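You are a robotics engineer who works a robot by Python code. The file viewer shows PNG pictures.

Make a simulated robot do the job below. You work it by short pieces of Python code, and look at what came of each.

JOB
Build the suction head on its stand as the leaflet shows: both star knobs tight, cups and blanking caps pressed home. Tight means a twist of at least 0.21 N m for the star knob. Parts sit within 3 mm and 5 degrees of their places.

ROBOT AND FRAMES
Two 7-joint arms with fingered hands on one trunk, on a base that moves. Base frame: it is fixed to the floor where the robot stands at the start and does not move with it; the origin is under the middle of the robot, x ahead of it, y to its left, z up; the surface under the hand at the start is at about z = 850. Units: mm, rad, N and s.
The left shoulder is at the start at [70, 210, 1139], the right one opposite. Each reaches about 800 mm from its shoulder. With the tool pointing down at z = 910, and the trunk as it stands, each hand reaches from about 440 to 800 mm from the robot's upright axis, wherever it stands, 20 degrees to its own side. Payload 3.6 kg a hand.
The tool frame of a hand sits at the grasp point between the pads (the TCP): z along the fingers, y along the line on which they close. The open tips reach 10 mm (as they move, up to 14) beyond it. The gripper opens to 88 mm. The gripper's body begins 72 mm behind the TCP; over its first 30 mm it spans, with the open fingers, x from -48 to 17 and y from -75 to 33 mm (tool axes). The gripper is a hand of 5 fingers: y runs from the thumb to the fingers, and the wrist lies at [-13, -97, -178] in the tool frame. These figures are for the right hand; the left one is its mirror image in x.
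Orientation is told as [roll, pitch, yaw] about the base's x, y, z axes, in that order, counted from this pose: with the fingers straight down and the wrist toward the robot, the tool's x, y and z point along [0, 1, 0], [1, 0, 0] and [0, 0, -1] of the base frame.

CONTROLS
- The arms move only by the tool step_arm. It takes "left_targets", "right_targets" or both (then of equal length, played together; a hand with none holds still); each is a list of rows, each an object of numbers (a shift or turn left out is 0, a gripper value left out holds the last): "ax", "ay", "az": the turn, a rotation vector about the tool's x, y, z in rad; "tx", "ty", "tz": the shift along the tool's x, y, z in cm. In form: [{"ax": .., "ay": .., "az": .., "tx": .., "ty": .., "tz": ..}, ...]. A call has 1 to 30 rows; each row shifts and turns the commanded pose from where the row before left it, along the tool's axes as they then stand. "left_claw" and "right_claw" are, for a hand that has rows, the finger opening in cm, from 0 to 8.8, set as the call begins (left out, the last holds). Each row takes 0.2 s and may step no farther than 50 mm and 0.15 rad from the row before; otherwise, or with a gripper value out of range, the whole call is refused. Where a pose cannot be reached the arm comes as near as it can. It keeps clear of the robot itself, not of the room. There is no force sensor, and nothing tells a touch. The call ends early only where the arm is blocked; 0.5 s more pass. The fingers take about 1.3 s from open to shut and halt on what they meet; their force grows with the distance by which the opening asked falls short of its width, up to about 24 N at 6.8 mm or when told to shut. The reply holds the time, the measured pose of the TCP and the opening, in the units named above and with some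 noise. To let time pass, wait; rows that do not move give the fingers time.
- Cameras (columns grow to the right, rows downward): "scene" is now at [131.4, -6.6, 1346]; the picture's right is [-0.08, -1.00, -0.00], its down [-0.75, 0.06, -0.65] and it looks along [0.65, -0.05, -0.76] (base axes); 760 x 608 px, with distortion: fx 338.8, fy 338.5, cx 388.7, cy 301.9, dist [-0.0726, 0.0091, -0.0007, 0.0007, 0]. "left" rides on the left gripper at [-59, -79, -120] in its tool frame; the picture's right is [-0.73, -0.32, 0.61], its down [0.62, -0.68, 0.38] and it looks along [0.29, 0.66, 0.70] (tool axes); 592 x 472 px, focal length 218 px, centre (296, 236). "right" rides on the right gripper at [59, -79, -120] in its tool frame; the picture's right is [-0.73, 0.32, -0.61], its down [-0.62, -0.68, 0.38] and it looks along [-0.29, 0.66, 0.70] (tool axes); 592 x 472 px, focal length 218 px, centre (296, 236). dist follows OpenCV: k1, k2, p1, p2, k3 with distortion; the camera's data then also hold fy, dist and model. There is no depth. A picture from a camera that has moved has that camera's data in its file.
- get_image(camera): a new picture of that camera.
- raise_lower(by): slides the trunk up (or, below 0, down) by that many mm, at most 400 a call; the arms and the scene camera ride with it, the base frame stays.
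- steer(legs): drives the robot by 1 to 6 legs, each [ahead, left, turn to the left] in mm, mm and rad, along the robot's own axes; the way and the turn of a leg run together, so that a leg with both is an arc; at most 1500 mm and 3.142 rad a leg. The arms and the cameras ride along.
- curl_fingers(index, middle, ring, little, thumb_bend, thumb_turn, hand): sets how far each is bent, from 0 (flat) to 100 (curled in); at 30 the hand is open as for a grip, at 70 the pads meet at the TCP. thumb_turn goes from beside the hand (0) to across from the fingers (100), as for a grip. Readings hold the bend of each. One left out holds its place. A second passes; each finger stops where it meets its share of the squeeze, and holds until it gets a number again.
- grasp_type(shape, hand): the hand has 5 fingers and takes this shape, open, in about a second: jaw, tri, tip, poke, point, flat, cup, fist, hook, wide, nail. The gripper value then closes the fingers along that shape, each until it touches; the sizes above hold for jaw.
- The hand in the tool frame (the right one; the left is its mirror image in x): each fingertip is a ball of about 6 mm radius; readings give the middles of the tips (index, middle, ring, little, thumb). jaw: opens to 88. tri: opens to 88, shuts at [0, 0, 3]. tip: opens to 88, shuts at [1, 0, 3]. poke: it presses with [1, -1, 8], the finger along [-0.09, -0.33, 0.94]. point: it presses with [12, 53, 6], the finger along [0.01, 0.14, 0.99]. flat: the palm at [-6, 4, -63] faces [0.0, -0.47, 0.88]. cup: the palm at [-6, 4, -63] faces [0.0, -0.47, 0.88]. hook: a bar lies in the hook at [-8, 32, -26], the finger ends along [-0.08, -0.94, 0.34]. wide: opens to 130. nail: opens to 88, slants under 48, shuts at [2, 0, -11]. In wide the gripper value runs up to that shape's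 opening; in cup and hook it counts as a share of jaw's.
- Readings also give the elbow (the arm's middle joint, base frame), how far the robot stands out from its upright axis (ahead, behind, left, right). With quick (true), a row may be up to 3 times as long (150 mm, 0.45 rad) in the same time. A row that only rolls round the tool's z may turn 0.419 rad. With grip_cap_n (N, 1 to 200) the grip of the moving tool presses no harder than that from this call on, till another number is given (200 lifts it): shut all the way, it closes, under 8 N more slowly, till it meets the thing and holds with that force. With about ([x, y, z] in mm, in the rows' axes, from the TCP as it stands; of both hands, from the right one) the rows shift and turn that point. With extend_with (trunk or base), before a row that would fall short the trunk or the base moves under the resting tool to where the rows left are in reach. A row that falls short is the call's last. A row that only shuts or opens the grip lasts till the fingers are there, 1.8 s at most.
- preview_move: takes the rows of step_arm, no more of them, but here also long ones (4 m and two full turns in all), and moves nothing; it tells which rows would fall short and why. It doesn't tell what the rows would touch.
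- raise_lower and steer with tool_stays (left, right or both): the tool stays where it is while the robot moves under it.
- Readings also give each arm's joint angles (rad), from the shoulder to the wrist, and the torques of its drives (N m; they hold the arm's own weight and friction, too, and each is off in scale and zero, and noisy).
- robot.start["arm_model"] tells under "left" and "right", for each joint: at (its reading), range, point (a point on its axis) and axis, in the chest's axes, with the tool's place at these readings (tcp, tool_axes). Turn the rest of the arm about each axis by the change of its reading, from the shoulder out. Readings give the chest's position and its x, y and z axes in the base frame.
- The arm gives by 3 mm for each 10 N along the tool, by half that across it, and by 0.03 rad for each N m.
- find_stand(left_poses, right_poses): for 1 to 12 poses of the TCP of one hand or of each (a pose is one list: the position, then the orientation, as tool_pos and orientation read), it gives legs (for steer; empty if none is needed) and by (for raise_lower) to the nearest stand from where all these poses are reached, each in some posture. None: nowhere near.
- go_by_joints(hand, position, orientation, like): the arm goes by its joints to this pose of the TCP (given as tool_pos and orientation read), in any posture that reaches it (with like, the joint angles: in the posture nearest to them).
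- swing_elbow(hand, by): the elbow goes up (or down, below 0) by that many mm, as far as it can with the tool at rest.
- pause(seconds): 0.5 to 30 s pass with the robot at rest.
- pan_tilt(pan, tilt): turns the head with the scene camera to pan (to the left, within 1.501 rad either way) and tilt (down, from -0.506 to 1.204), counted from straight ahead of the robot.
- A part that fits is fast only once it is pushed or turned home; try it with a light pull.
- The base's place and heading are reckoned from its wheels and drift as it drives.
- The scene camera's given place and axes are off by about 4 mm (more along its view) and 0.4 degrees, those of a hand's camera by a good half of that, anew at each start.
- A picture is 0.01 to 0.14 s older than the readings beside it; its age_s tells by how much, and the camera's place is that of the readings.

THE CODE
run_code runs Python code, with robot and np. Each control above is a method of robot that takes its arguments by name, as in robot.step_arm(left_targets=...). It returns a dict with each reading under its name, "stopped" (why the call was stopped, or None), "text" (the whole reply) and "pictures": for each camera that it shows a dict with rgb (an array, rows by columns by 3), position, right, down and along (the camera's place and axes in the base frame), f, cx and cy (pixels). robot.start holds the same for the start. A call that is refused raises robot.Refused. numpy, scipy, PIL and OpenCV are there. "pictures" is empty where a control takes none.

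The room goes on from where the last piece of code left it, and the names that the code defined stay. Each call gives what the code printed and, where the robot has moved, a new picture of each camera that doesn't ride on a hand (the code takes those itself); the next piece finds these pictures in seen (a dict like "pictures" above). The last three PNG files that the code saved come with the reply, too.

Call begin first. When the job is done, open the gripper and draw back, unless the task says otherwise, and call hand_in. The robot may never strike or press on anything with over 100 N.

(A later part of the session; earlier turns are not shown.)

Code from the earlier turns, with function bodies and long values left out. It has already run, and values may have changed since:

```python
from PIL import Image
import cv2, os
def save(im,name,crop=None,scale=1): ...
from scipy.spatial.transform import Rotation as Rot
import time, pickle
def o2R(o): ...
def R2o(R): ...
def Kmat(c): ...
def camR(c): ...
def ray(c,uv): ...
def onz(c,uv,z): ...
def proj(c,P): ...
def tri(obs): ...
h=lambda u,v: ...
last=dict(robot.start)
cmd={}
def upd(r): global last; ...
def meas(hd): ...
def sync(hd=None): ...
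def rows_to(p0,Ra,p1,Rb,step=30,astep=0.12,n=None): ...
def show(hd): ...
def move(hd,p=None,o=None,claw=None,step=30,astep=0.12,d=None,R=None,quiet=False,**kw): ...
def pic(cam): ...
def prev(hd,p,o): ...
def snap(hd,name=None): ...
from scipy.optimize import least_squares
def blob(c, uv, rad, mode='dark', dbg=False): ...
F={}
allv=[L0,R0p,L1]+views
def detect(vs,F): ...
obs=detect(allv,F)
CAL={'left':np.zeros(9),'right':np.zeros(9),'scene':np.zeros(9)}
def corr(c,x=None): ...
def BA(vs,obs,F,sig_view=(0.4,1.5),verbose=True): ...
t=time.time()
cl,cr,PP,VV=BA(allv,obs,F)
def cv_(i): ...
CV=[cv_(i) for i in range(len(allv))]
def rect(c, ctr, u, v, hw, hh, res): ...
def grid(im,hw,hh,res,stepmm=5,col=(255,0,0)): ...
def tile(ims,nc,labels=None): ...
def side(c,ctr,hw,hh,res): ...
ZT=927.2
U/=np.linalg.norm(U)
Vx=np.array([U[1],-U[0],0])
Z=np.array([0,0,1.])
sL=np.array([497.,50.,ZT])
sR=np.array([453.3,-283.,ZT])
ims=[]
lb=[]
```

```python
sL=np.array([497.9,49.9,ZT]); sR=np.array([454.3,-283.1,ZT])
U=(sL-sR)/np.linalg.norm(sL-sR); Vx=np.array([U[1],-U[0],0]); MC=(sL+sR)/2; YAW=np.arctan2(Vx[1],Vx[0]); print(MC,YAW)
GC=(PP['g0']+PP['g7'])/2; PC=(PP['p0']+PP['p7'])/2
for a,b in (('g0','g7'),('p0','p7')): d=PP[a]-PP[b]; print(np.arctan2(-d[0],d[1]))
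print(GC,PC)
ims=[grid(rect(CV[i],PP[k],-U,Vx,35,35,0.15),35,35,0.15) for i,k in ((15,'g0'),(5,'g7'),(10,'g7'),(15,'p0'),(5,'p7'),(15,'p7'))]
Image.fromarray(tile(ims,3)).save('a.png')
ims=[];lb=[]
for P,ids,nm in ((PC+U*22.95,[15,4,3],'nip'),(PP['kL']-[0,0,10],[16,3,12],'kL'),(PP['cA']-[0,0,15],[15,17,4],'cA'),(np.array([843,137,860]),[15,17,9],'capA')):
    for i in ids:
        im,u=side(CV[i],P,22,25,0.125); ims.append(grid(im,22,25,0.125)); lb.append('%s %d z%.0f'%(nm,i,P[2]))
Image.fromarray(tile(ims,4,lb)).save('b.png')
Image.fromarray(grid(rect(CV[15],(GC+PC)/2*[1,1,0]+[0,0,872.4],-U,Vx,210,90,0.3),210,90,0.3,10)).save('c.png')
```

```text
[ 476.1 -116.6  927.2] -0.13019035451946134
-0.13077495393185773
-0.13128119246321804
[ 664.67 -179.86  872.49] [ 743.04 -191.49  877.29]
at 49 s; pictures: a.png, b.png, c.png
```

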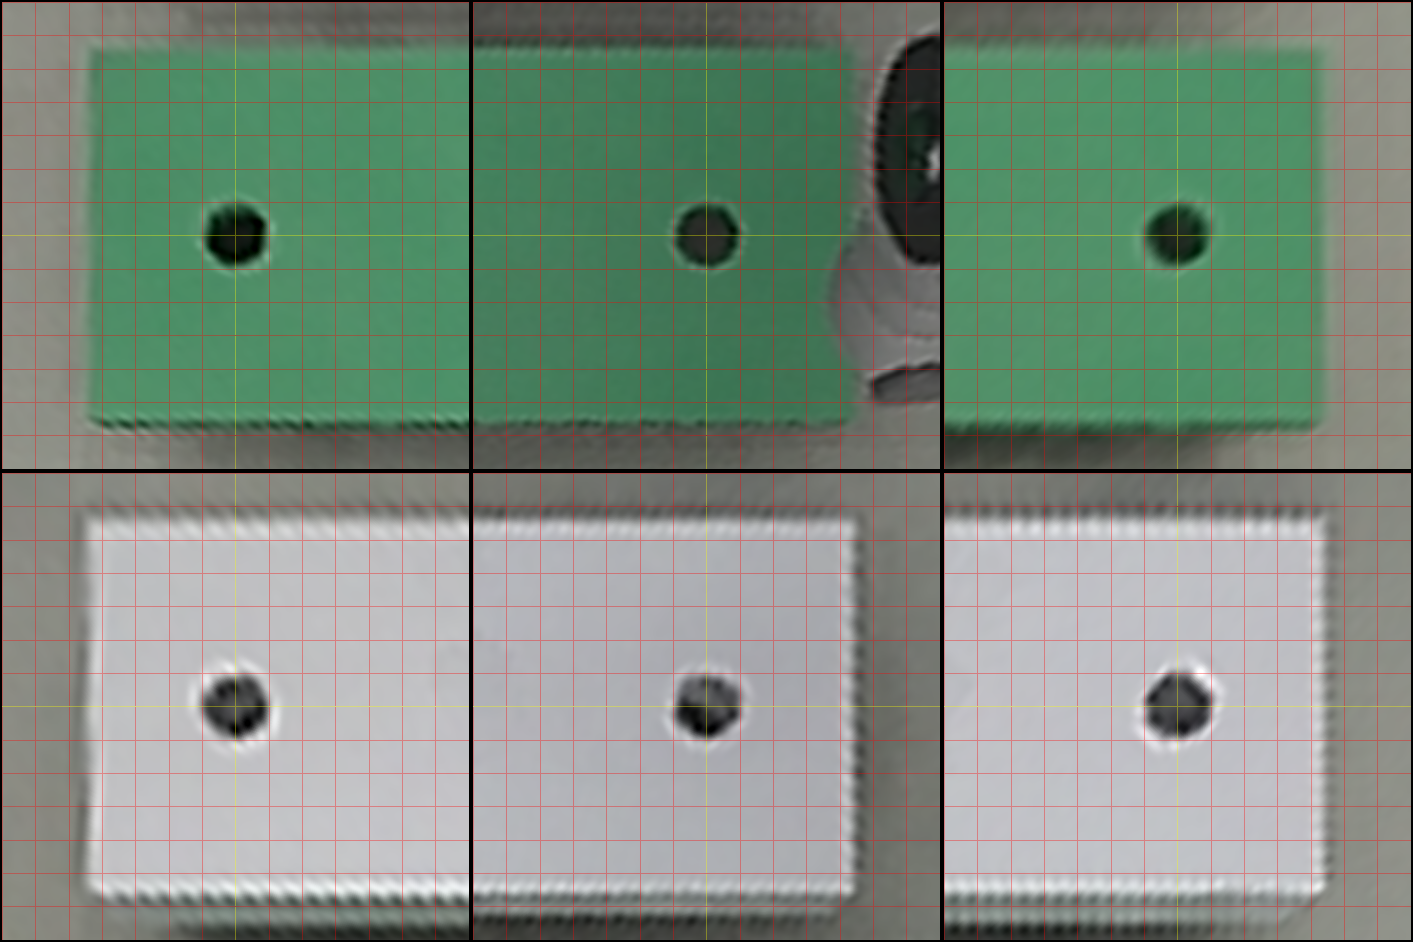

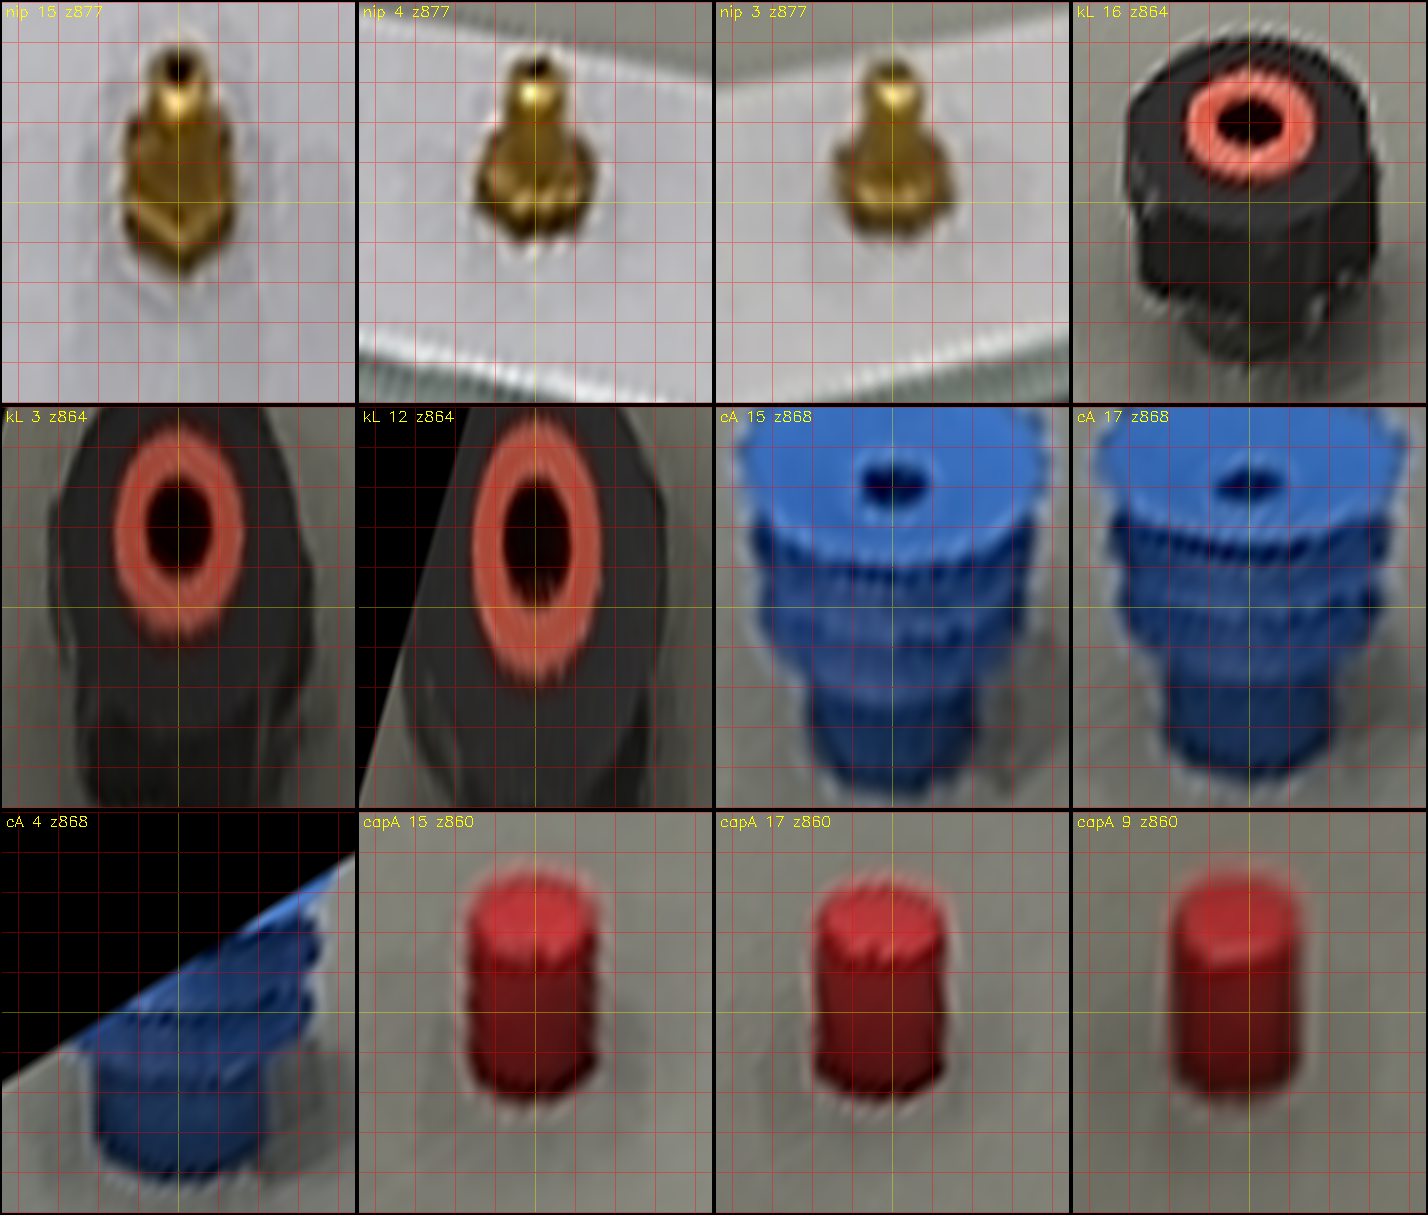

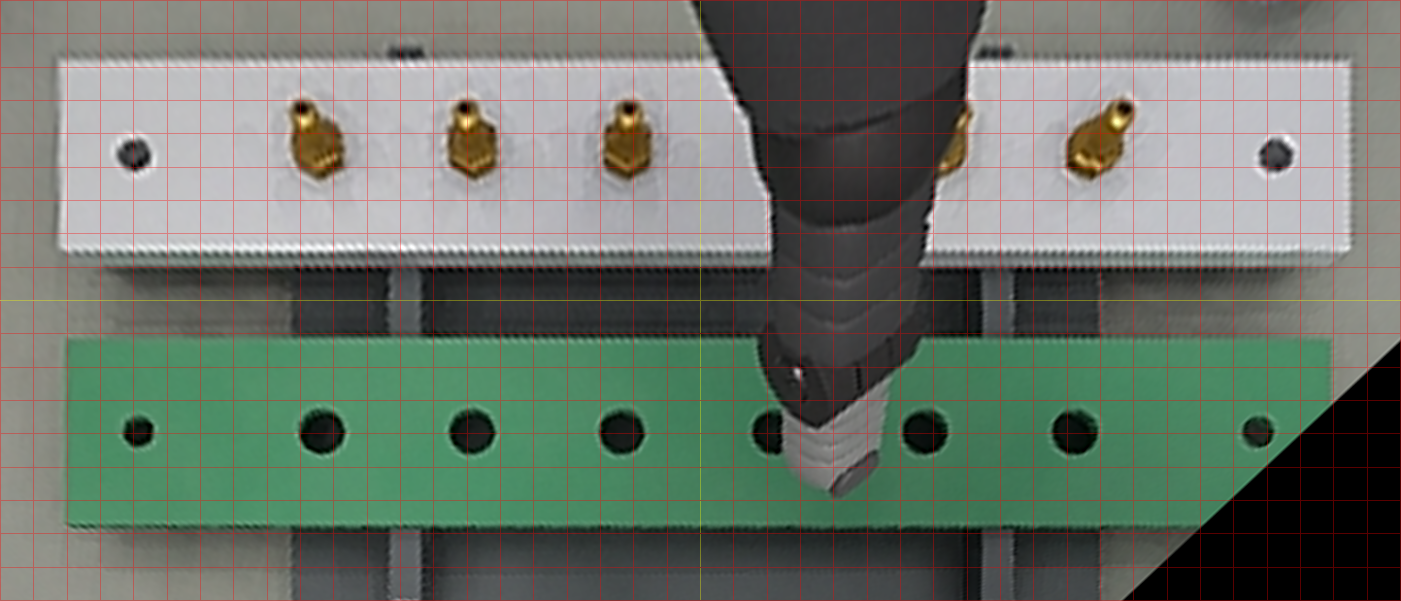

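```python
sync('right')
r=move('right',[500,-200,1050],[0,0,YAW])
print(r['text'][:200],'...',r['text'][-300:]); print([k for k in r.keys()])
def claw(hd,w,**kw):
    r=upd(robot.step_arm(**{hd+'_targets':[{'tx':0}],hd+'_claw':w/10},**kw)); return r
FT={}
for sh in ['tri','tip','nail','jaw']:
    upd(robot.grasp_type(shape=sh,hand='right'))
    for w in [88,70,56,38,30,16]:
        claw('right',w); FT[sh,w]=np.array(last['right_fingertips'])
        print(sh,w,last['right_width'],last['right_fingertips'],last['right_bend'])
claw('right',56)
show('right')
```

```text
right pos [ 499.2 -197.4 1049. ] ori [-0.006, 0.001, -0.131] w 87.5 err [-0.8  2.6 -1. ] [-6.  2. -1.]
time_s: 50.4
left_tool_pos: [448.7, 200.8, 1100.7]
left_orientation: [-0.003, -0.004, -0.003]
left_width: 87.9
left_shape: jaw
left_bend: [30.0, 30.0, 30.0, 30.0, 30.0, 97.0]
left_fingertips: [[-4.5,  ... tool's z of: [0.524, -2.094]
trunk travel left (down, up): [-675.0, 265.0]
robot x, y, heading: [2.4, -4.6, 0.002]
stands out: [562.0, 267.0, 529.0, 485.0]
chest position: [1.9, 1.1, 1139.7]
chest axes: [[1.0, 0.0, -0.0023], [0.0, 1.0, -0.0002], [0.0023, 0.0002, 1.0]]
head pan, tilt: [-0.075, 0.857]
['stopped', 'text', 'time_s', 'left_tool_pos', 'left_orientation', 'left_width', 'left_shape', 'left_bend', 'left_fingertips', 'left_joint angles', 'left_joint torques', 'left_elbow', 'right_tool_pos', 'right_orientation', 'right_width', 'right_shape', 'right_bend', 'right_fingertips', 'right_joint angles', 'right_joint torques', 'right_elbow', "right joints allow a turn about the tool's z of", 'trunk travel left (down, up)', 'robot x, y, heading', 'stands out', 'chest position', 'chest axes', 'head pan, tilt', 'pictures']
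tri 88 86.6 [[6.8, 49.5, 1.3], [-6.7, 50.0, 2.5], [-21.1, -5.8, -45.2], [-31.0, -7.4, -51.3], [-0.1, -50.4, 1.2]] [31.0, 30.0, 94.0, 96.0, 30.0, 97.0]
tri 70 69.6 [[7.3, 39.6, 2.7], [-7.1, 41.2, 2.7], [-21.6, -6.3, -47.0], [-31.6, -6.2, -51.4], [0.5, -41.7, 3.2]] [39.0, 38.0, 95.0, 96.0, 38.0, 98.0]
tri 56 56.5 [[6.9, 32.9, 2.4], [-6.5, 34.2, 4.3], [-21.4, -6.3, -46.0], [-30.4, -6.8, -51.6], [0.0, -33.9, 2.7]] [45.0, 45.0, 95.0, 96.0, 44.0, 99.0]
tri 38 37.5 [[7.3, 24.3, 2.6], [-6.4, 25.3, 2.5], [-21.4, -6.3, -46.0], [-30.4, -6.8, -51.6], [-0.2, -24.9, 1.9]] [53.0, 53.0, 95.0, 96.0, 53.0, 100.0]
tri 30 29.8 [[7.1, 21.2, 2.3], [-6.4, 20.1, 2.8], [-21.4, -6.3, -46.0], [-31.4, -6.8, -51.1], [0.2, -21.5, 2.3]] [57.0, 57.0, 95.0, 96.0, 56.0, 100.0]
tri 16 15.1 [[7.4, 13.9, 2.7], [-7.6, 14.7, 3.0], [-21.4, -6.3, -46.0], [-31.4, -6.8, -51.1], [0.3, -14.5, 2.6]] [63.0, 63.0, 95.0, 96.0, 64.0, 100.0]
tip 88 82.9 [[-0.1, 48.5, 2.1], [-7.7, -3.2, -40.1], [-21.4, -6.3, -46.0], [-31.4, -6.8, -51.1], [-0.7, -50.1, 0.8]] [30.0, 93.0, 95.0, 96.0, 34.0, 98.0]
tip 70 68.0 [[-0.1, 39.4, 2.8], [-7.3, -3.2, -38.8], [-21.4, -6.3, -46.0], [-30.7, -6.6, -52.4], [0.1, -39.9, 1.1]] [38.0, 93.0, 95.0, 96.0, 39.0, 100.0]
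tip 56 57.5 [[0.3, 34.4, 4.1], [-7.9, -3.0, -40.0], [-21.4, -6.3, -46.0], [-31.4, -6.2, -52.0], [0.2, -34.5, 2.4]] [44.0, 93.0, 95.0, 96.0, 45.0, 99.0]
tip 38 37.9 [[-0.1, 24.4, 2.6], [-7.3, -3.1, -38.6], [-21.4, -6.3, -46.0], [-31.4, -6.2, -52.0], [0.2, -25.3, 2.2]] [52.0, 93.0, 95.0, 96.0, 53.0, 100.0]
tip 30 30.2 [[0.1, 20.8, 3.6], [-6.9, -3.3, -39.7], [-21.4, -6.3, -46.0], [-30.7, -6.9, -52.1], [0.7, -20.5, 2.2]] [56.0, 93.0, 95.0, 96.0, 58.0, 100.0]
tip 16 14.8 [[0.3, 13.5, 3.5], [-7.0, -2.2, -40.3], [-20.8, -6.2, -46.8], [-30.9, -6.7, -52.3], [0.2, -12.6, 2.5]] [64.0, 93.0, 95.0, 96.0, 64.0, 100.0]
nail 88 85.4 [[1.1, 48.5, 1.6], [-7.0, -2.2, -40.3], [-20.8, -6.2, -46.8], [-30.9, -6.7, -52.3], [-0.1, -51.2, 1.4]] [31.0, 93.0, 95.0, 96.0, 32.0, 97.0]
nail 70 70.6 [[0.0, 38.5, 3.5], [-7.0, -2.2, -40.3], [-20.8, -6.2, -46.8], [-30.8, -6.0, -51.6], [-0.7, -40.5, 1.7]] [39.0, 93.0, 95.0, 96.0, 39.0, 100.0]
nail 56 55.8 [[0.7, 31.0, -5.8], [-7.0, -2.2, -40.3], [-20.8, -6.2, -46.8], [-30.8, -6.0, -51.6], [-0.3, -31.1, -7.7]] [51.0, 94.0, 95.0, 96.0, 38.0, 100.0]
nail 38 38.5 [[0.9, 24.5, -10.8], [-7.2, -3.0, -38.7], [-20.8, -6.2, -45.7], [-30.8, -6.0, -51.6], [-0.2, -25.5, -12.2]] [61.0, 93.0, 95.0, 96.0, 40.0, 100.0]
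nail 30 29.5 [[1.0, 19.5, -11.0], [-6.2, -2.9, -40.5], [-21.1, -6.1, -47.3], [-31.3, -6.9, -52.1], [1.2, -20.6, -12.8]] [68.0, 93.0, 95.0, 96.0, 48.0, 100.0]
nail 16 16.8 [[2.1, 14.1, -10.6], [-6.2, -2.9, -40.5], [-20.4, -6.0, -45.4], [-31.3, -6.9, -52.1], [2.4, -15.4, -12.4]] [72.0, 93.0, 95.0, 97.0, 50.0, 100.0]
jaw 88 87.5 [[5.0, 49.4, 2.4], [-9.2, 50.2, 2.9], [-23.5, 49.9, 0.2], [-36.4, 46.9, -15.0], [0.3, -50.5, 1.3]] [31.0, 30.0, 30.0, 32.0, 33.0, 97.0]
jaw 70 72.6 [[5.1, 39.7, 4.6], [-8.8, 41.7, 2.3], [-22.3, 41.4, -0.5], [-35.6, 40.5, -12.7], [-1.1, -41.9, 1.9]] [36.0, 38.0, 38.0, 40.0, 39.0, 98.0]
jaw 56 49.0 [[5.4, 31.0, 4.6], [-10.2, 32.0, 4.0], [-23.3, 34.3, -0.7], [-35.6, 36.8, -11.0], [0.0, -27.4, 2.4]] [47.0, 46.0, 44.0, 44.0, 48.0, 100.0]
jaw 38 38.5 [[5.4, 25.0, 2.5], [-8.4, 25.5, 2.4], [-22.7, 26.0, 0.7], [-36.1, 27.2, -9.7], [-0.6, -26.0, 1.9]] [53.0, 52.0, 52.0, 53.0, 52.0, 100.0]
jaw 30 30.6 [[5.4, 21.2, 3.1], [-8.9, 21.4, 3.8], [-24.5, 22.4, 1.2], [-35.7, 22.5, -10.2], [0.3, -21.0, 1.9]] [57.0, 57.0, 56.0, 56.0, 56.0, 100.0]
jaw 16 14.0 [[5.1, 14.4, 4.2], [-9.2, 14.1, 3.4], [-24.2, 14.8, 0.7], [-35.1, 15.6, -10.6], [0.1, -14.9, 3.5]] [62.0, 62.0, 62.0, 62.0, 64.0, 100.0]
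right pos [ 499.1 -197.7 1048.9] ori [-0.008, 0.0, -0.13] w 58.7 err [-0.9  2.3 -1.1] [-8.  1.  0.]
at 82 s; pictures: scene
```

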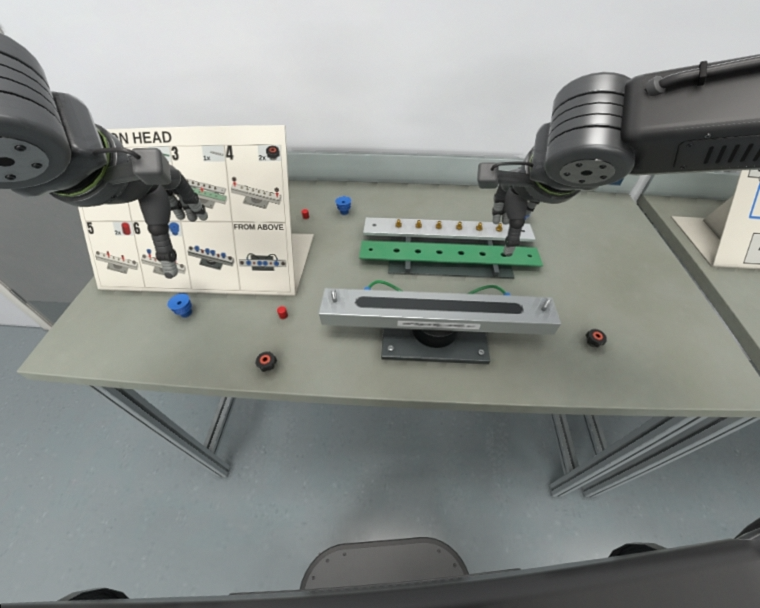

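```python
sync('left')
move('left',[470,60,1000],[0.0,0,-1.0])
move('right',[490,-130,1000],[0,0,YAW],claw=68)
upd(robot.pause(seconds=0.5))
c=pic('left');c['cam']='left';c=corr(c)
save(c,'a.png',scale=2)
p,R=meas('right')
im1=grid(rect(c,p+[0,0,30],Vx,Z,70,60,0.2),70,60,0.2,10)
upd(robot.grasp_type(shape='tri',hand='right')); claw('right',68)
c=pic('left');c['cam']='left';c=corr(c)
im2=grid(rect(c,p+[0,0,30],Vx,Z,70,60,0.2),70,60,0.2,10)
Image.fromarray(tile([im1,im2],2)).save('b.png')
save(pic('right'),'c.png',scale=2)
```

```text
left pos [ 471.    60.1 1000.6] ori [-0.003, 0.006, -0.996] w 87.9 err [1.  0.1 0.6] [3. 6. 4.]
right pos [ 488.7 -128.2 1000.1] ori [-0.007, 0.0, -0.13] w 70.8 err [-1.3  1.8  0.1] [-7.  1.  0.]
at 88 s; pictures: scene, a.png, b.png, c.png
```

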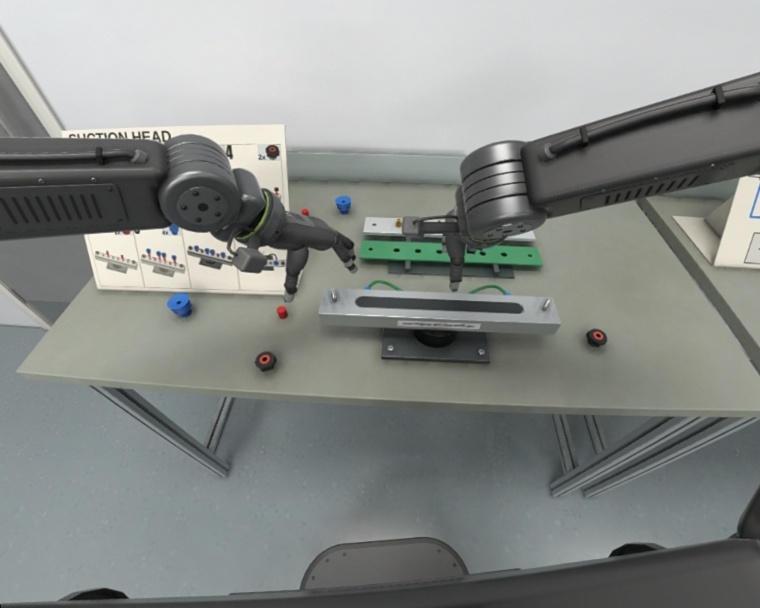

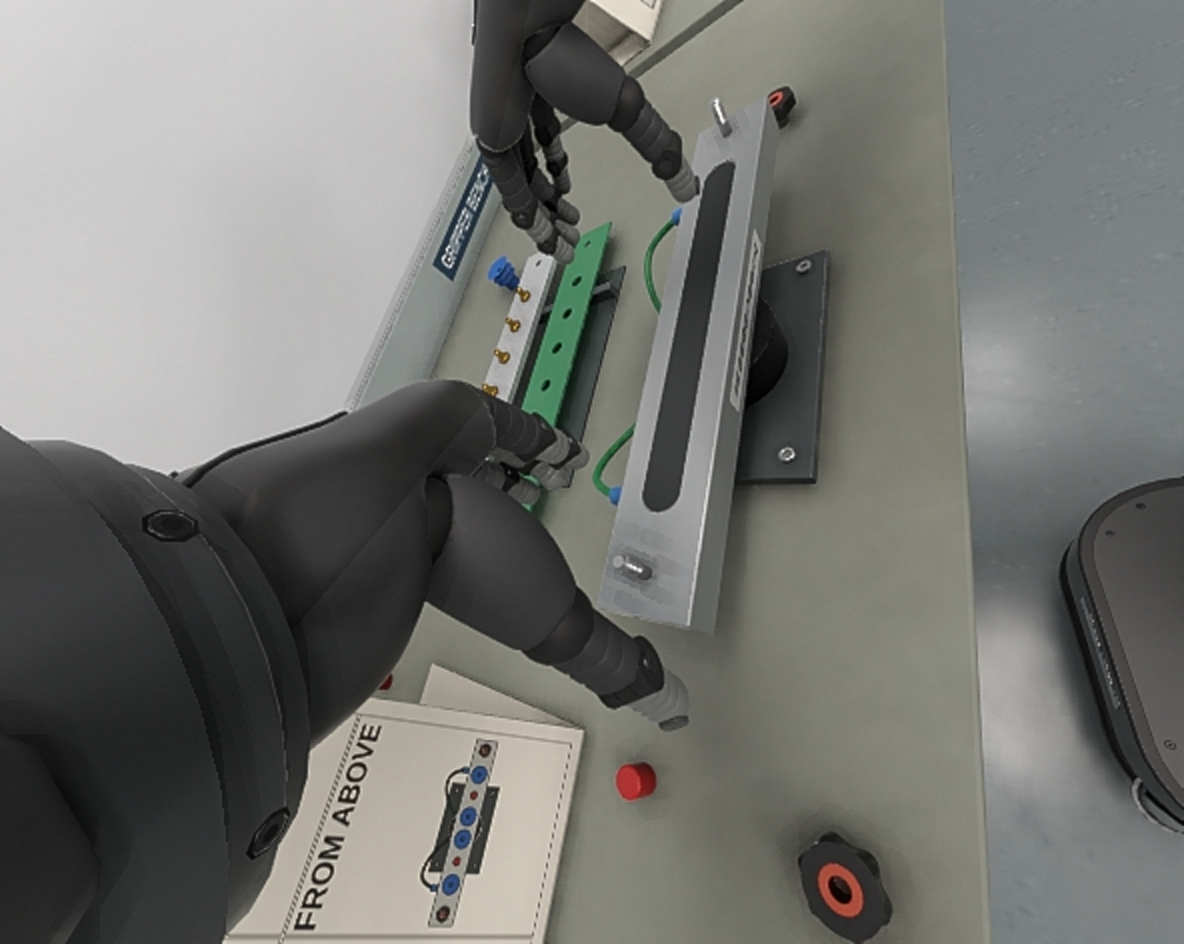

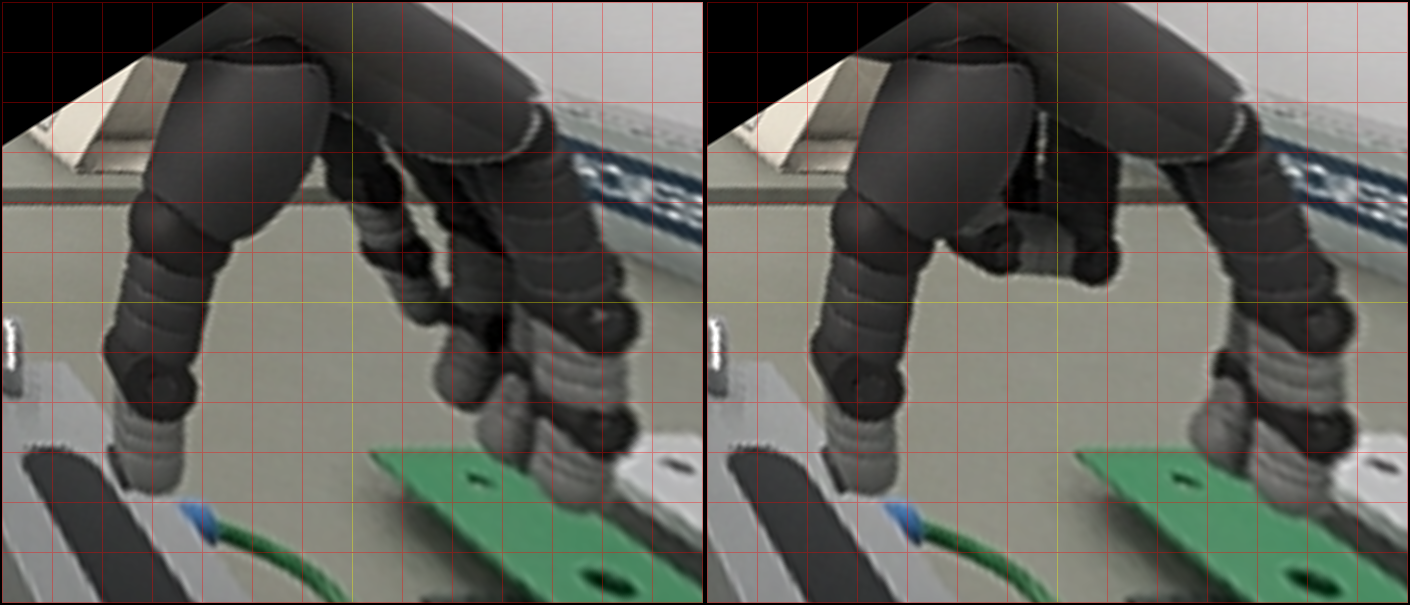

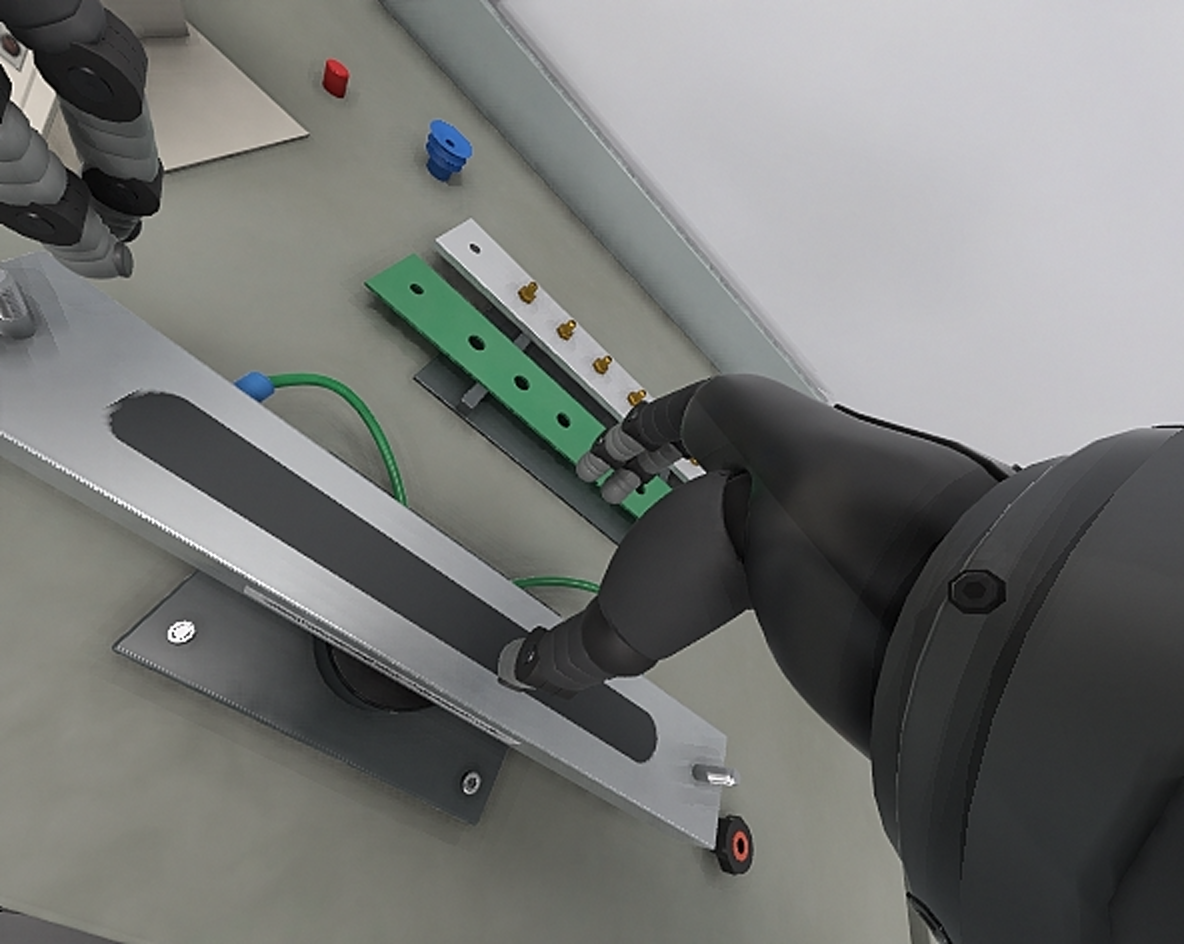

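```python
def servo(hd,p,R,tol=0.3,atol=0.002,n=4,verbose=True,**kw):
    p=np.array(p,float)
    if np.array(R).shape==(3,): R=o2R(R)
    for i in range(n):
        pm,Rm=meas(hd); pc,Rc=cmd[hd]
        e=p-pm; er=Rot.from_matrix(R@Rm.T).as_rotvec()
        if np.abs(e).max()<tol and np.abs(er).max()<atol: break
        r=move(hd,pc+e,R=Rot.from_rotvec(er).as_matrix()@Rc,quiet=True,**kw)
        if r.get('stopped'): break
        pm,Rm=meas(hd)
        if verbose: print('  servo',i,pm-p,(Rot.from_matrix(Rm@R.T).as_rotvec()*1000).round(1))
def cpic(cam):
    c=pic(cam);c['cam']=cam;return corr(c)
move('left',[450,130,1020],[0,0,-0.9])
RG=o2R([0,0,-0.1308])
move('right',[600,-170,1000],R=RG)
move('right',[GC[0],GC[1],920],R=RG)
servo('right',[GC[0],GC[1],900],RG)
print(last['right_fingertips'],last['right_width'],last['right_joint angles'])
c=cpic('right'); save(c,'a.png',scale=2)
o=detect([c],{k:(PP[k],F[k][1],F[k][2]) for k in F if k[0] in 'gp'})
for _,k,uv,a in o: print(k,onz(c,uv,PP[k][2])-PP[k])
```

```text
left pos [ 452.   129.4 1018.9] ori [0.002, 0.007, -0.902] w 87.9 err [ 2.  -0.6 -1.1] [ 7.  3. -2.]
right pos [ 598.4 -169.3 1000.7] ori [-0.008, 0.001, -0.127] w 70.1 err [-1.6  0.7  0.7] [-8.  2.  4.]
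right pos [ 628.  -173.3  961.4] ori [-0.008, 0.001, -0.127] w 70.1 err [-36.67   6.56  41.4 ] [-8.  2.  4.]
  servo 0 [-34.07   5.96  58.8 ] [ 0.5 -4.1  2.8]
  servo 1 [-33.77   5.06  56.9 ] [ 0.5 -4.1  2.8]
  servo 2 [-32.57   2.66  53.9 ] [ 0.5 -4.1  2.8]
  servo 3 [-31.47   2.86  52.9 ] [ 0.5 -4.1  2.8]
[[7.4, 40.5, 3.6], [-6.6, 39.6, 3.4], [-21.3, -6.2, -46.5], [-29.7, -7.3, -51.8], [-0.1, -40.8, 3.1]] 70.1 [-1.169, 2.553, 0.946, 1.583, 1.243, -0.902, 1.302]
g0 [0.95 0.11 0.  ]
g7 [ 0.62 -0.47  0.  ]
g1 [0.85 0.09 0.  ]
g2 [ 0.85 -0.06  0.  ]
g3 [ 0.75 -0.14  0.  ]
g4 [ 0.7  -0.31  0.  ]
p0 [1.08 0.09 0.  ]
at 95 s; pictures: scene, a.png
```

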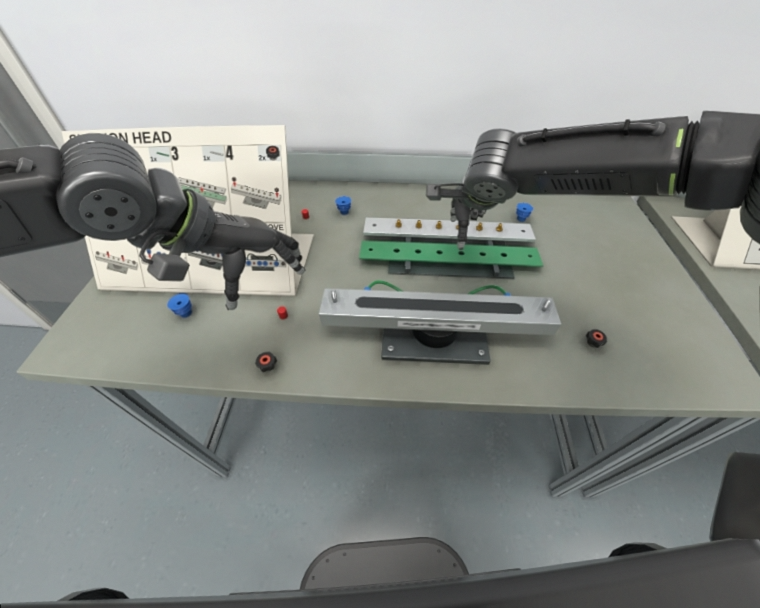

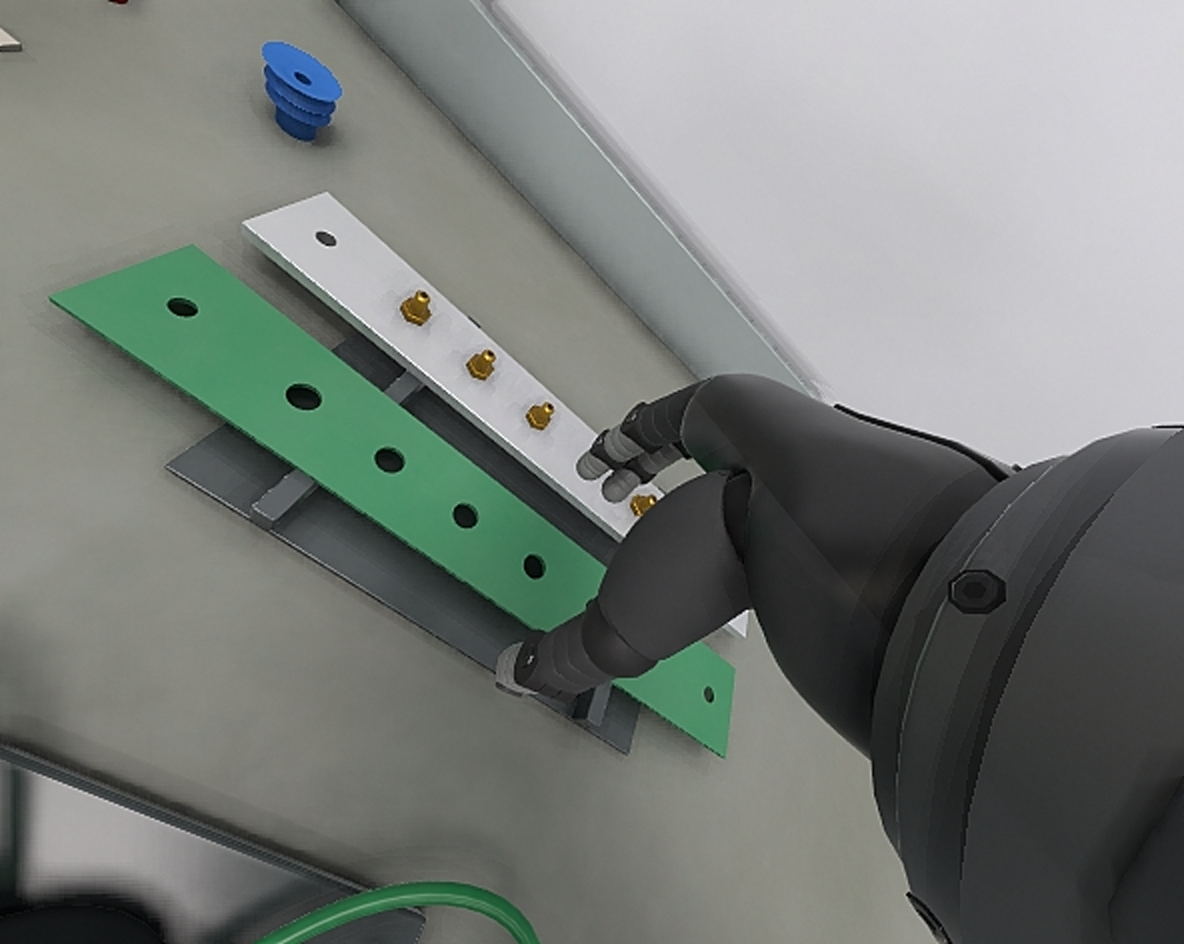

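```python
print(last['text'])
sync('right')
prev('right',[GC[0],GC[1],871],[0,0,-0.1308])
print(robot.find_stand(right_poses=[[GC[0],GC[1],871,0,0,-0.13],[PC[0],PC[1],873,0,0,-0.13],[MC[0],MC[1],930,0,0,-0.13],[MC[0],MC[1],990,0,0,-0.13]])['text'])
```

```text
time_s: 95.1
left_tool_pos: [450.7, 129.6, 1019.2]
left_orientation: [0.002, 0.007, -0.902]
left_width: 87.9
left_shape: jaw
left_bend: [30.0, 30.0, 30.0, 30.0, 30.0, 97.0]
left_fingertips: [[-4.5, 48.7, 2.1], [9.2, 51.2, 2.6], [22.7, 49.9, 0.0], [36.0, 48.2, -16.3], [-0.3, -50.1, 1.2]]
left_joint angles: [2.19, 0.981, -2.089, 2.161, 1.714, -0.777, 0.234]
left_joint torques: [11.38, -3.77, 5.35, -0.79, -0.1, 0.49, 0.0]
left_elbow: [230.9, 451.8, 1236.6]
right_tool_pos: [633.2, -177.0, 952.9]
right_orientation: [0.001, -0.004, -0.128]
right_width: 70.1
right_shape: tri
right_bend: [38.0, 39.0, 95.0, 96.0, 39.0, 99.0]
right_fingertips: [[7.4, 40.5, 3.6], [-6.6, 39.6, 3.4], [-21.3, -6.2, -46.5], [-29.7, -7.3, -51.8], [-0.1, -40.8, 3.1]]
right_joint angles: [-1.169, 2.553, 0.946, 1.583, 1.243, -0.902, 1.302]
right_joint torques: [14.74, 1.65, 5.67, -2.37, -0.4, 0.27, -0.01]
right_elbow: [322.3, -365.0, 1229.4]
right hand out of reach, approached as far as the arm can: row 1 (row 1: joint 1, 2 at its end (1 is at the shoulder); short by 20.0 mm and 0.0 rad)
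right joints allow a turn about the tool's z of: [0.0, -0.524]
trunk travel left (down, up): [-675.0, 265.0]
robot x, y, heading: [2.4, -4.6, 0.002]
stands out: [693.0, 267.0, 523.0, 439.0]
chest position: [3.2, -0.3, 1139.3]
chest axes: [[1.0, 0.0, -0.003], [0.0, 1.0, -0.0002], [0.003, 0.0002, 1.0]]
head pan, tilt: [-0.075, 0.857]
right hand would fall short: row 1, 2 (row 1: joint 1, 2 at its end (1 is at the shoulder); short by 41.0 mm and 0.0 rad; another posture of the arm reaches the last pose; with extend_with the robot looks for a place from which the rows are in reach)
right fingertips at the last pose, as now bent (base frame): [[704.0, -178.0, 868.0], [703.0, -192.0, 868.0], [655.0, -200.0, 918.0], [653.0, -209.0, 924.0], [624.0, -175.0, 869.0]]
legs: [[75.0, 0.0, 0.0]]
by: 0.0
at 95 s; pictures: scene
```

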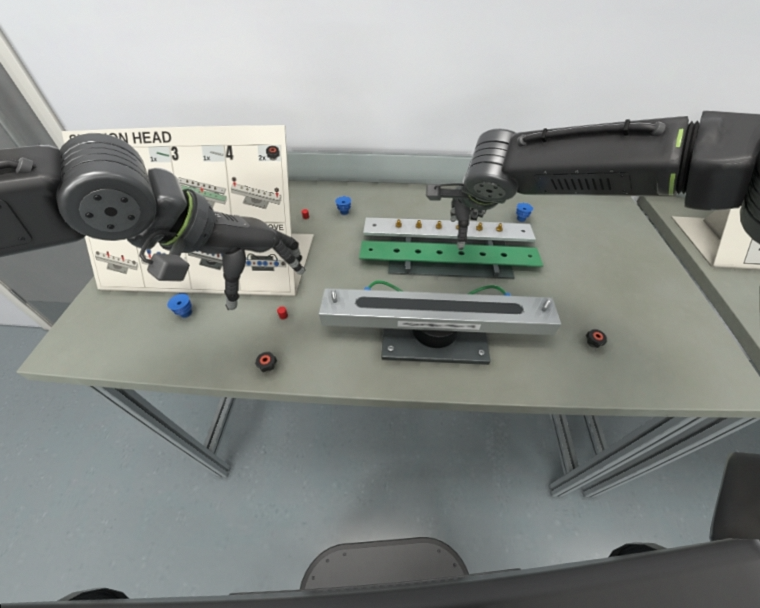

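```python
AM=robot.start['arm_model']
def fk_chest(hd,q,pts=False):
    m=AM[hd]; R=np.eye(3); t=np.zeros(3); J=[]
    for i in range(7):
        a=np.array(m['axis'][i],float); a/=np.linalg.norm(a); p=np.array(m['point'][i],float)
        J.append((R@p+t,R@a))
        Ri=Rot.from_rotvec(a*(q[i]-m['at'][i])).as_matrix()
        t=t+R@(p-Ri@p); R=R@Ri
    T=np.array(m['tool_axes'],float).T; Uu,_,Vt=np.linalg.svd(T); T=Uu@Vt
    return (R@np.array(m['tcp'])+t,R@T,J)
def chest(): return np.array(last['chest position'],float),np.array(last['chest axes'],float).T
def fk(hd,q,ch=None):
    cp,cR=ch or chest(); p,R,J=fk_chest(hd,q); return cp+cR@p,cR@R,[(cp+cR@a,cR@b) for a,b in J]
for hd in ('left','right'):
    p,R,J=fk(hd,last[hd+'_joint angles']); print(p,last[hd+'_tool_pos'],R2o(R),J[3][0],last[hd+'_elbow'])
LIM=np.array(AM['right']['range'])
def ik(hd,p,R,q0,ch=None,iters=120,center=0.3):
    q=np.array(q0,float); mid=LIM.mean(1); half=(LIM[:,1]-LIM[:,0])/2
    for it in range(iters):
        pf,Rf,J=fk(hd,q,ch)
        e=np.concatenate([(p-pf)/300,Rot.from_matrix(R@Rf.T).as_rotvec()])
        Jm=np.array([np.concatenate([np.cross(a,pf-o)/300,a]) for o,a in J]).T
        Jp=Jm.T@np.linalg.inv(Jm@Jm.T+1e-4*np.eye(6))
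        mg=half-np.abs(q-mid); g=-np.sign(q-mid)*np.exp(-mg/0.25)*center*(it<iters-15)
        dq=Jp@e+(np.eye(7)-Jp@Jm)@g
        dq*=min(1,0.3/ max(1e-9,np.abs(dq).max()))
        q=np.clip(q+dq,LIM[:,0],LIM[:,1])
    pf,Rf,J=fk(hd,q,ch)
    return q,np.linalg.norm(p-pf)+300*Rot.from_matrix(R@Rf.T).magnitude(),(half-np.abs(q-mid)).min(),J[3][0]
seeds=[[2.19,0.98,-2.09,2.16,1.71,-0.78,0.23],[0.5,0.8,0,1.5,0,0,0],[1.0,1.0,-1,1.5,1.5,-0.8,1],[0,1.5,0.5,1.8,1.5,-0.9,0.5]]
for dz in (0,-80,-160):
  ch=(chest()[0]+[0,0,dz],chest()[1])
  for nm,P in (('plate',[PC[0],PC[1],873]),('man',[MC[0],MC[1],930]),('manhi',[MC[0],MC[1],990])):
    for sd in seeds[:3]:
        q,e,mg,el=ik('right',np.array(P),RG,sd,ch)
        print(dz,nm,q,round(e,1),round(mg,2),el.round(0))
```

```text
[ 448.04  129.41 1019.44] [450.7, 129.6, 1019.2] [ 0.    0.01 -0.9 ] [ 235.18  451.49 1238.4 ] [230.9, 451.8, 1236.6]
[ 629.99 -178.29  953.85] [633.2, -177.0, 952.9] [-0.   -0.01 -0.13] [ 324.25 -360.66 1228.67] [322.3, -365.0, 1229.4]
0 plate [ 1.46  0.31 -1.7   0.7   1.21 -0.85  0.72] 0.0 0.56 [ 370. -275. 1103.]
0 plate [ 1.31  0.29 -1.24  0.7   0.86 -0.98  0.62] 0.0 0.43 [ 365. -272. 1070.]
0 plate [ 1.45  0.31 -1.66  0.7   1.18 -0.86  0.71] 0.0 0.55 [ 369. -275. 1100.]
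0 man [ 2.05  0.61 -2.22  2.2   0.99 -1.17  1.89] 0.0 0.25 [ 314. -366. 1246.]
0 man [ 0.35 -0.4  -0.06  2.26 -0.76 -1.41 -0.35] 305.6 0.0 [194. -89. 884.]
0 man [ 2.05  0.61 -2.22  2.2   0.99 -1.17  1.89] 0.0 0.25 [ 314. -366. 1246.]
0 manhi [ 2.23  0.62 -2.21  2.2   1.19 -1.15  1.78] 0.0 0.27 [ 290. -368. 1288.]
0 manhi [ 0.57 -0.4  -0.11  2.27 -1.11 -1.41 -0.56] 476.5 0.0 [248. -87. 919.]
0 manhi [ 2.23  0.62 -2.21  2.2   1.19 -1.15  1.78] 0.0 0.27 [ 290. -368. 1288.]
-80 plate [ 1.64  0.34 -1.8   0.78  1.36 -0.94  0.71] 0.0 0.47 [ 369. -285. 1074.]
-80 plate [ 1.6   0.35 -1.68  0.78  1.27 -0.99  0.69] 0.0 0.43 [ 369. -287. 1064.]
-80 plate [ 1.64  0.34 -1.79  0.78  1.36 -0.95  0.71] 0.0 0.47 [ 369. -286. 1073.]
-80 man [ 2.29  0.62 -2.2   2.19  1.26 -1.15  1.74] 0.0 0.27 [ 281. -368. 1220.]
-80 man [ 2.29  0.62 -2.2   2.19  1.26 -1.15  1.74] 0.0 0.27 [ 281. -368. 1220.]
-80 man [ 2.29  0.62 -2.2   2.19  1.26 -1.15  1.74] 0.0 0.27 [ 281. -368. 1220.]
-80 manhi [ 2.43  0.62 -2.17  2.14  1.47 -1.16  1.59] 0.0 0.25 [ 254. -369. 1249.]
-80 manhi [ 2.43  0.62 -2.17  2.14  1.47 -1.16  1.59] 0.0 0.25 [ 254. -369. 1249.]
-80 manhi [ 2.43  0.62 -2.17  2.14  1.47 -1.16  1.59] 0.0 0.25 [ 254. -369. 1249.]
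-160 plate [ 1.8   0.31 -1.87  0.73  1.53 -1.03  0.62] 0.0 0.38 [ 366. -277. 1039.]
-160 plate [ 1.79  0.31 -1.85  0.73  1.51 -1.04  0.62] 0.0 0.37 [ 366. -277. 1037.]
-160 plate [ 1.8   0.31 -1.87  0.73  1.53 -1.03  0.62] 0.0 0.38 [ 366. -277. 1039.]
-160 man [ 2.48  0.62 -2.16  2.11  1.53 -1.17  1.54] 0.0 0.24 [ 246. -368. 1177.]
-160 man [ 2.48  0.62 -2.16  2.11  1.53 -1.17  1.54] 0.0 0.24 [ 246. -368. 1177.]
-160 man [ 2.48  0.62 -2.16  2.11  1.53 -1.17  1.54] 0.0 0.24 [ 246. -368. 1177.]
-160 manhi [ 2.59  0.6  -2.13  2.    1.71 -1.22  1.39] 0.0 0.2 [ 224. -363. 1199.]
-160 manhi [ 2.59  0.6  -2.13  2.    1.71 -1.22  1.39] 0.0 0.2 [ 224. -363. 1199.]
-160 manhi [ 2.59  0.6  -2.13  2.    1.71 -1.22  1.39] 0.0 0.2 [ 224. -363. 1199.]
at 95 s; pictures: none, as the robot has not moved
```

```python
def notes(r):
    out=[]
    for l in r['text'].split('\n'):
        k=l.split(':')[0]
        if k in ('time_s','trunk travel left (down, up)','robot x, y, heading','stands out','chest position','chest axes','head pan, tilt'): continue
        if k.startswith('left_') or k.startswith('right_') or 'joints allow a turn' in k: continue
        out.append(l)
    return out
class Short(Exception): pass
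def move(hd,p=None,o=None,claw=None,step=30,astep=0.12,d=None,R=None,quiet=False,**kw):
    p0,Ra=cmd[hd]
    p1=p0.copy() if p is None else np.array(p,float)
    if d is not None: p1=p1+np.array(d,float)
    Rb=R if R is not None else (Ra if o is None else o2R(o))
    rows=rows_to(p0,Ra,p1,Rb,step,astep)
    for i in range(0,len(rows),30):
        a={hd+'_targets':rows[i:i+30]}
        if claw is not None and i==0: a[hd+'_claw']=claw/10
        r=upd(robot.step_arm(**a,**kw)); nt=notes(r)
        if nt: print('NOTE',nt)
        if r.get('stopped') or any('reach' in x or 'short' in x for x in nt):
            sync(hd); show(hd); raise Short(str(r.get('stopped'))+str(nt))
    cmd[hd]=(p1,Rb)
    if not quiet: show(hd)
    return r
sync('right')
move('right',[540,-300,1130],R=RG)
q,e,mg,el=ik('right',np.array([540,-300,1130.]),RG,seeds[0]); print(q,e,mg,el)
r=upd(robot.go_by_joints(hand='right',position=[540,-300,1130],orientation=[0,0,-0.1308],like=q.tolist())); print(notes(r),last['right_joint angles'],last['right_elbow'])
sync('right'); show('right')
```

```text
right pos [ 539.7 -300.4 1130.7] ori [0.001, -0.004, -0.128] w 70.1 err [-0.3 -0.4  0.7] [ 0. -4.  3.]
[ 2.4   1.03 -2.1   1.8   1.52 -1.25  0.86] 7.256270280020328e-13 0.16861943676140267 [ 201.91 -460.5  1262.29]
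[] [2.416, 1.035, -2.108, 1.803, 1.531, -1.244, 0.864] [201.6, -460.6, 1259.0]
right pos [ 540.6 -300.5 1130.1] ori [0.004, 0.0, -0.132] w 70.1 err [0. 0. 0.] [0. 0. 0.]
at 102 s; pictures: scene
```

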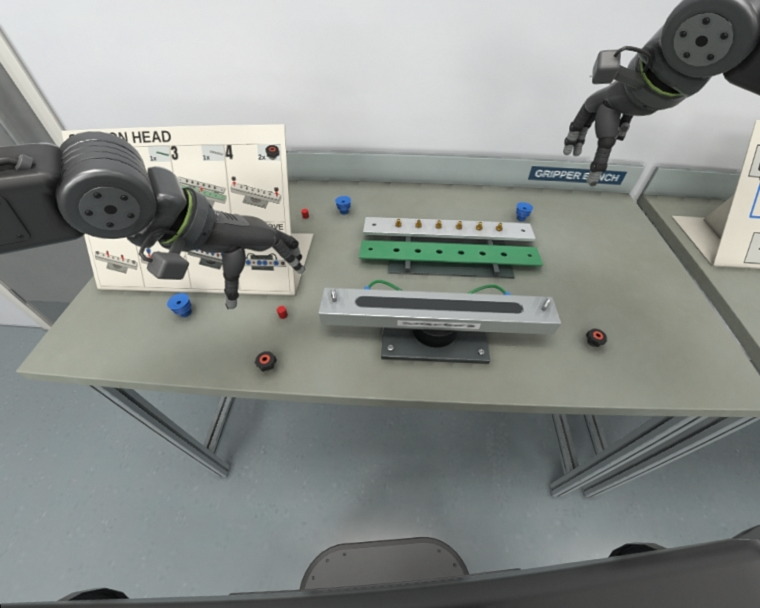

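```python
move('right',[620,-200,1010],R=RG)
move('right',[GC[0],GC[1],905],R=RG)
servo('right',[GC[0],GC[1],900],RG)
print(last['right_fingertips'],last['right_width'],last['right_joint angles'])
c=cpic('right'); save(c,'a.png',scale=2)
FG={k:(PP[k],F[k][1],F[k][2]) for k in F if k[0] in 'gp'}
o=detect([c],FG)
for _,k,uv,a in o: print(k,onz(c,uv,PP[k][2])-PP[k])
```

```text
right pos [ 618.6 -200.  1009.7] ori [-0.008, 0.0, -0.131] w 70.1 err [-1.4  0.  -0.3] [-8.  1. -0.]
right pos [ 663.6 -179.6  904.9] ori [-0.008, 0.0, -0.131] w 70.1 err [-1.07  0.26 -0.1 ] [-8.  1. -0.]
  servo 0 [ 0.73  0.36 -0.2 ] [-0.7  2.1 -1.2]
  servo 1 [-0.67 -1.44 -0.6 ] [-1.   0.1 -2.2]
  servo 2 [0.23 0.26 0.3 ] [9.2 0.8 6.8]
  servo 3 [-0.67 -0.54  0.6 ] [-2.5 -3.7 -2.2]
[[7.4, 40.5, 3.6], [-6.6, 39.6, 3.4], [-21.3, -6.2, -46.5], [-29.7, -7.3, -51.8], [-0.1, -40.8, 3.1]] 70.1 [1.777, 0.532, -2.121, 1.386, 1.169, -0.848, 1.255]
g0 [0.85 0.59 0.  ]
g7 [ 0.76 -1.5   0.  ]
g1 [0.72 0.34 0.  ]
g2 [0.72 0.03 0.  ]
g3 [ 0.66 -0.21  0.  ]
g6 [ 0.54 -0.71  0.  ]
p0 [1.65 0.77 0.  ]
at 108 s; pictures: scene, a.png
```

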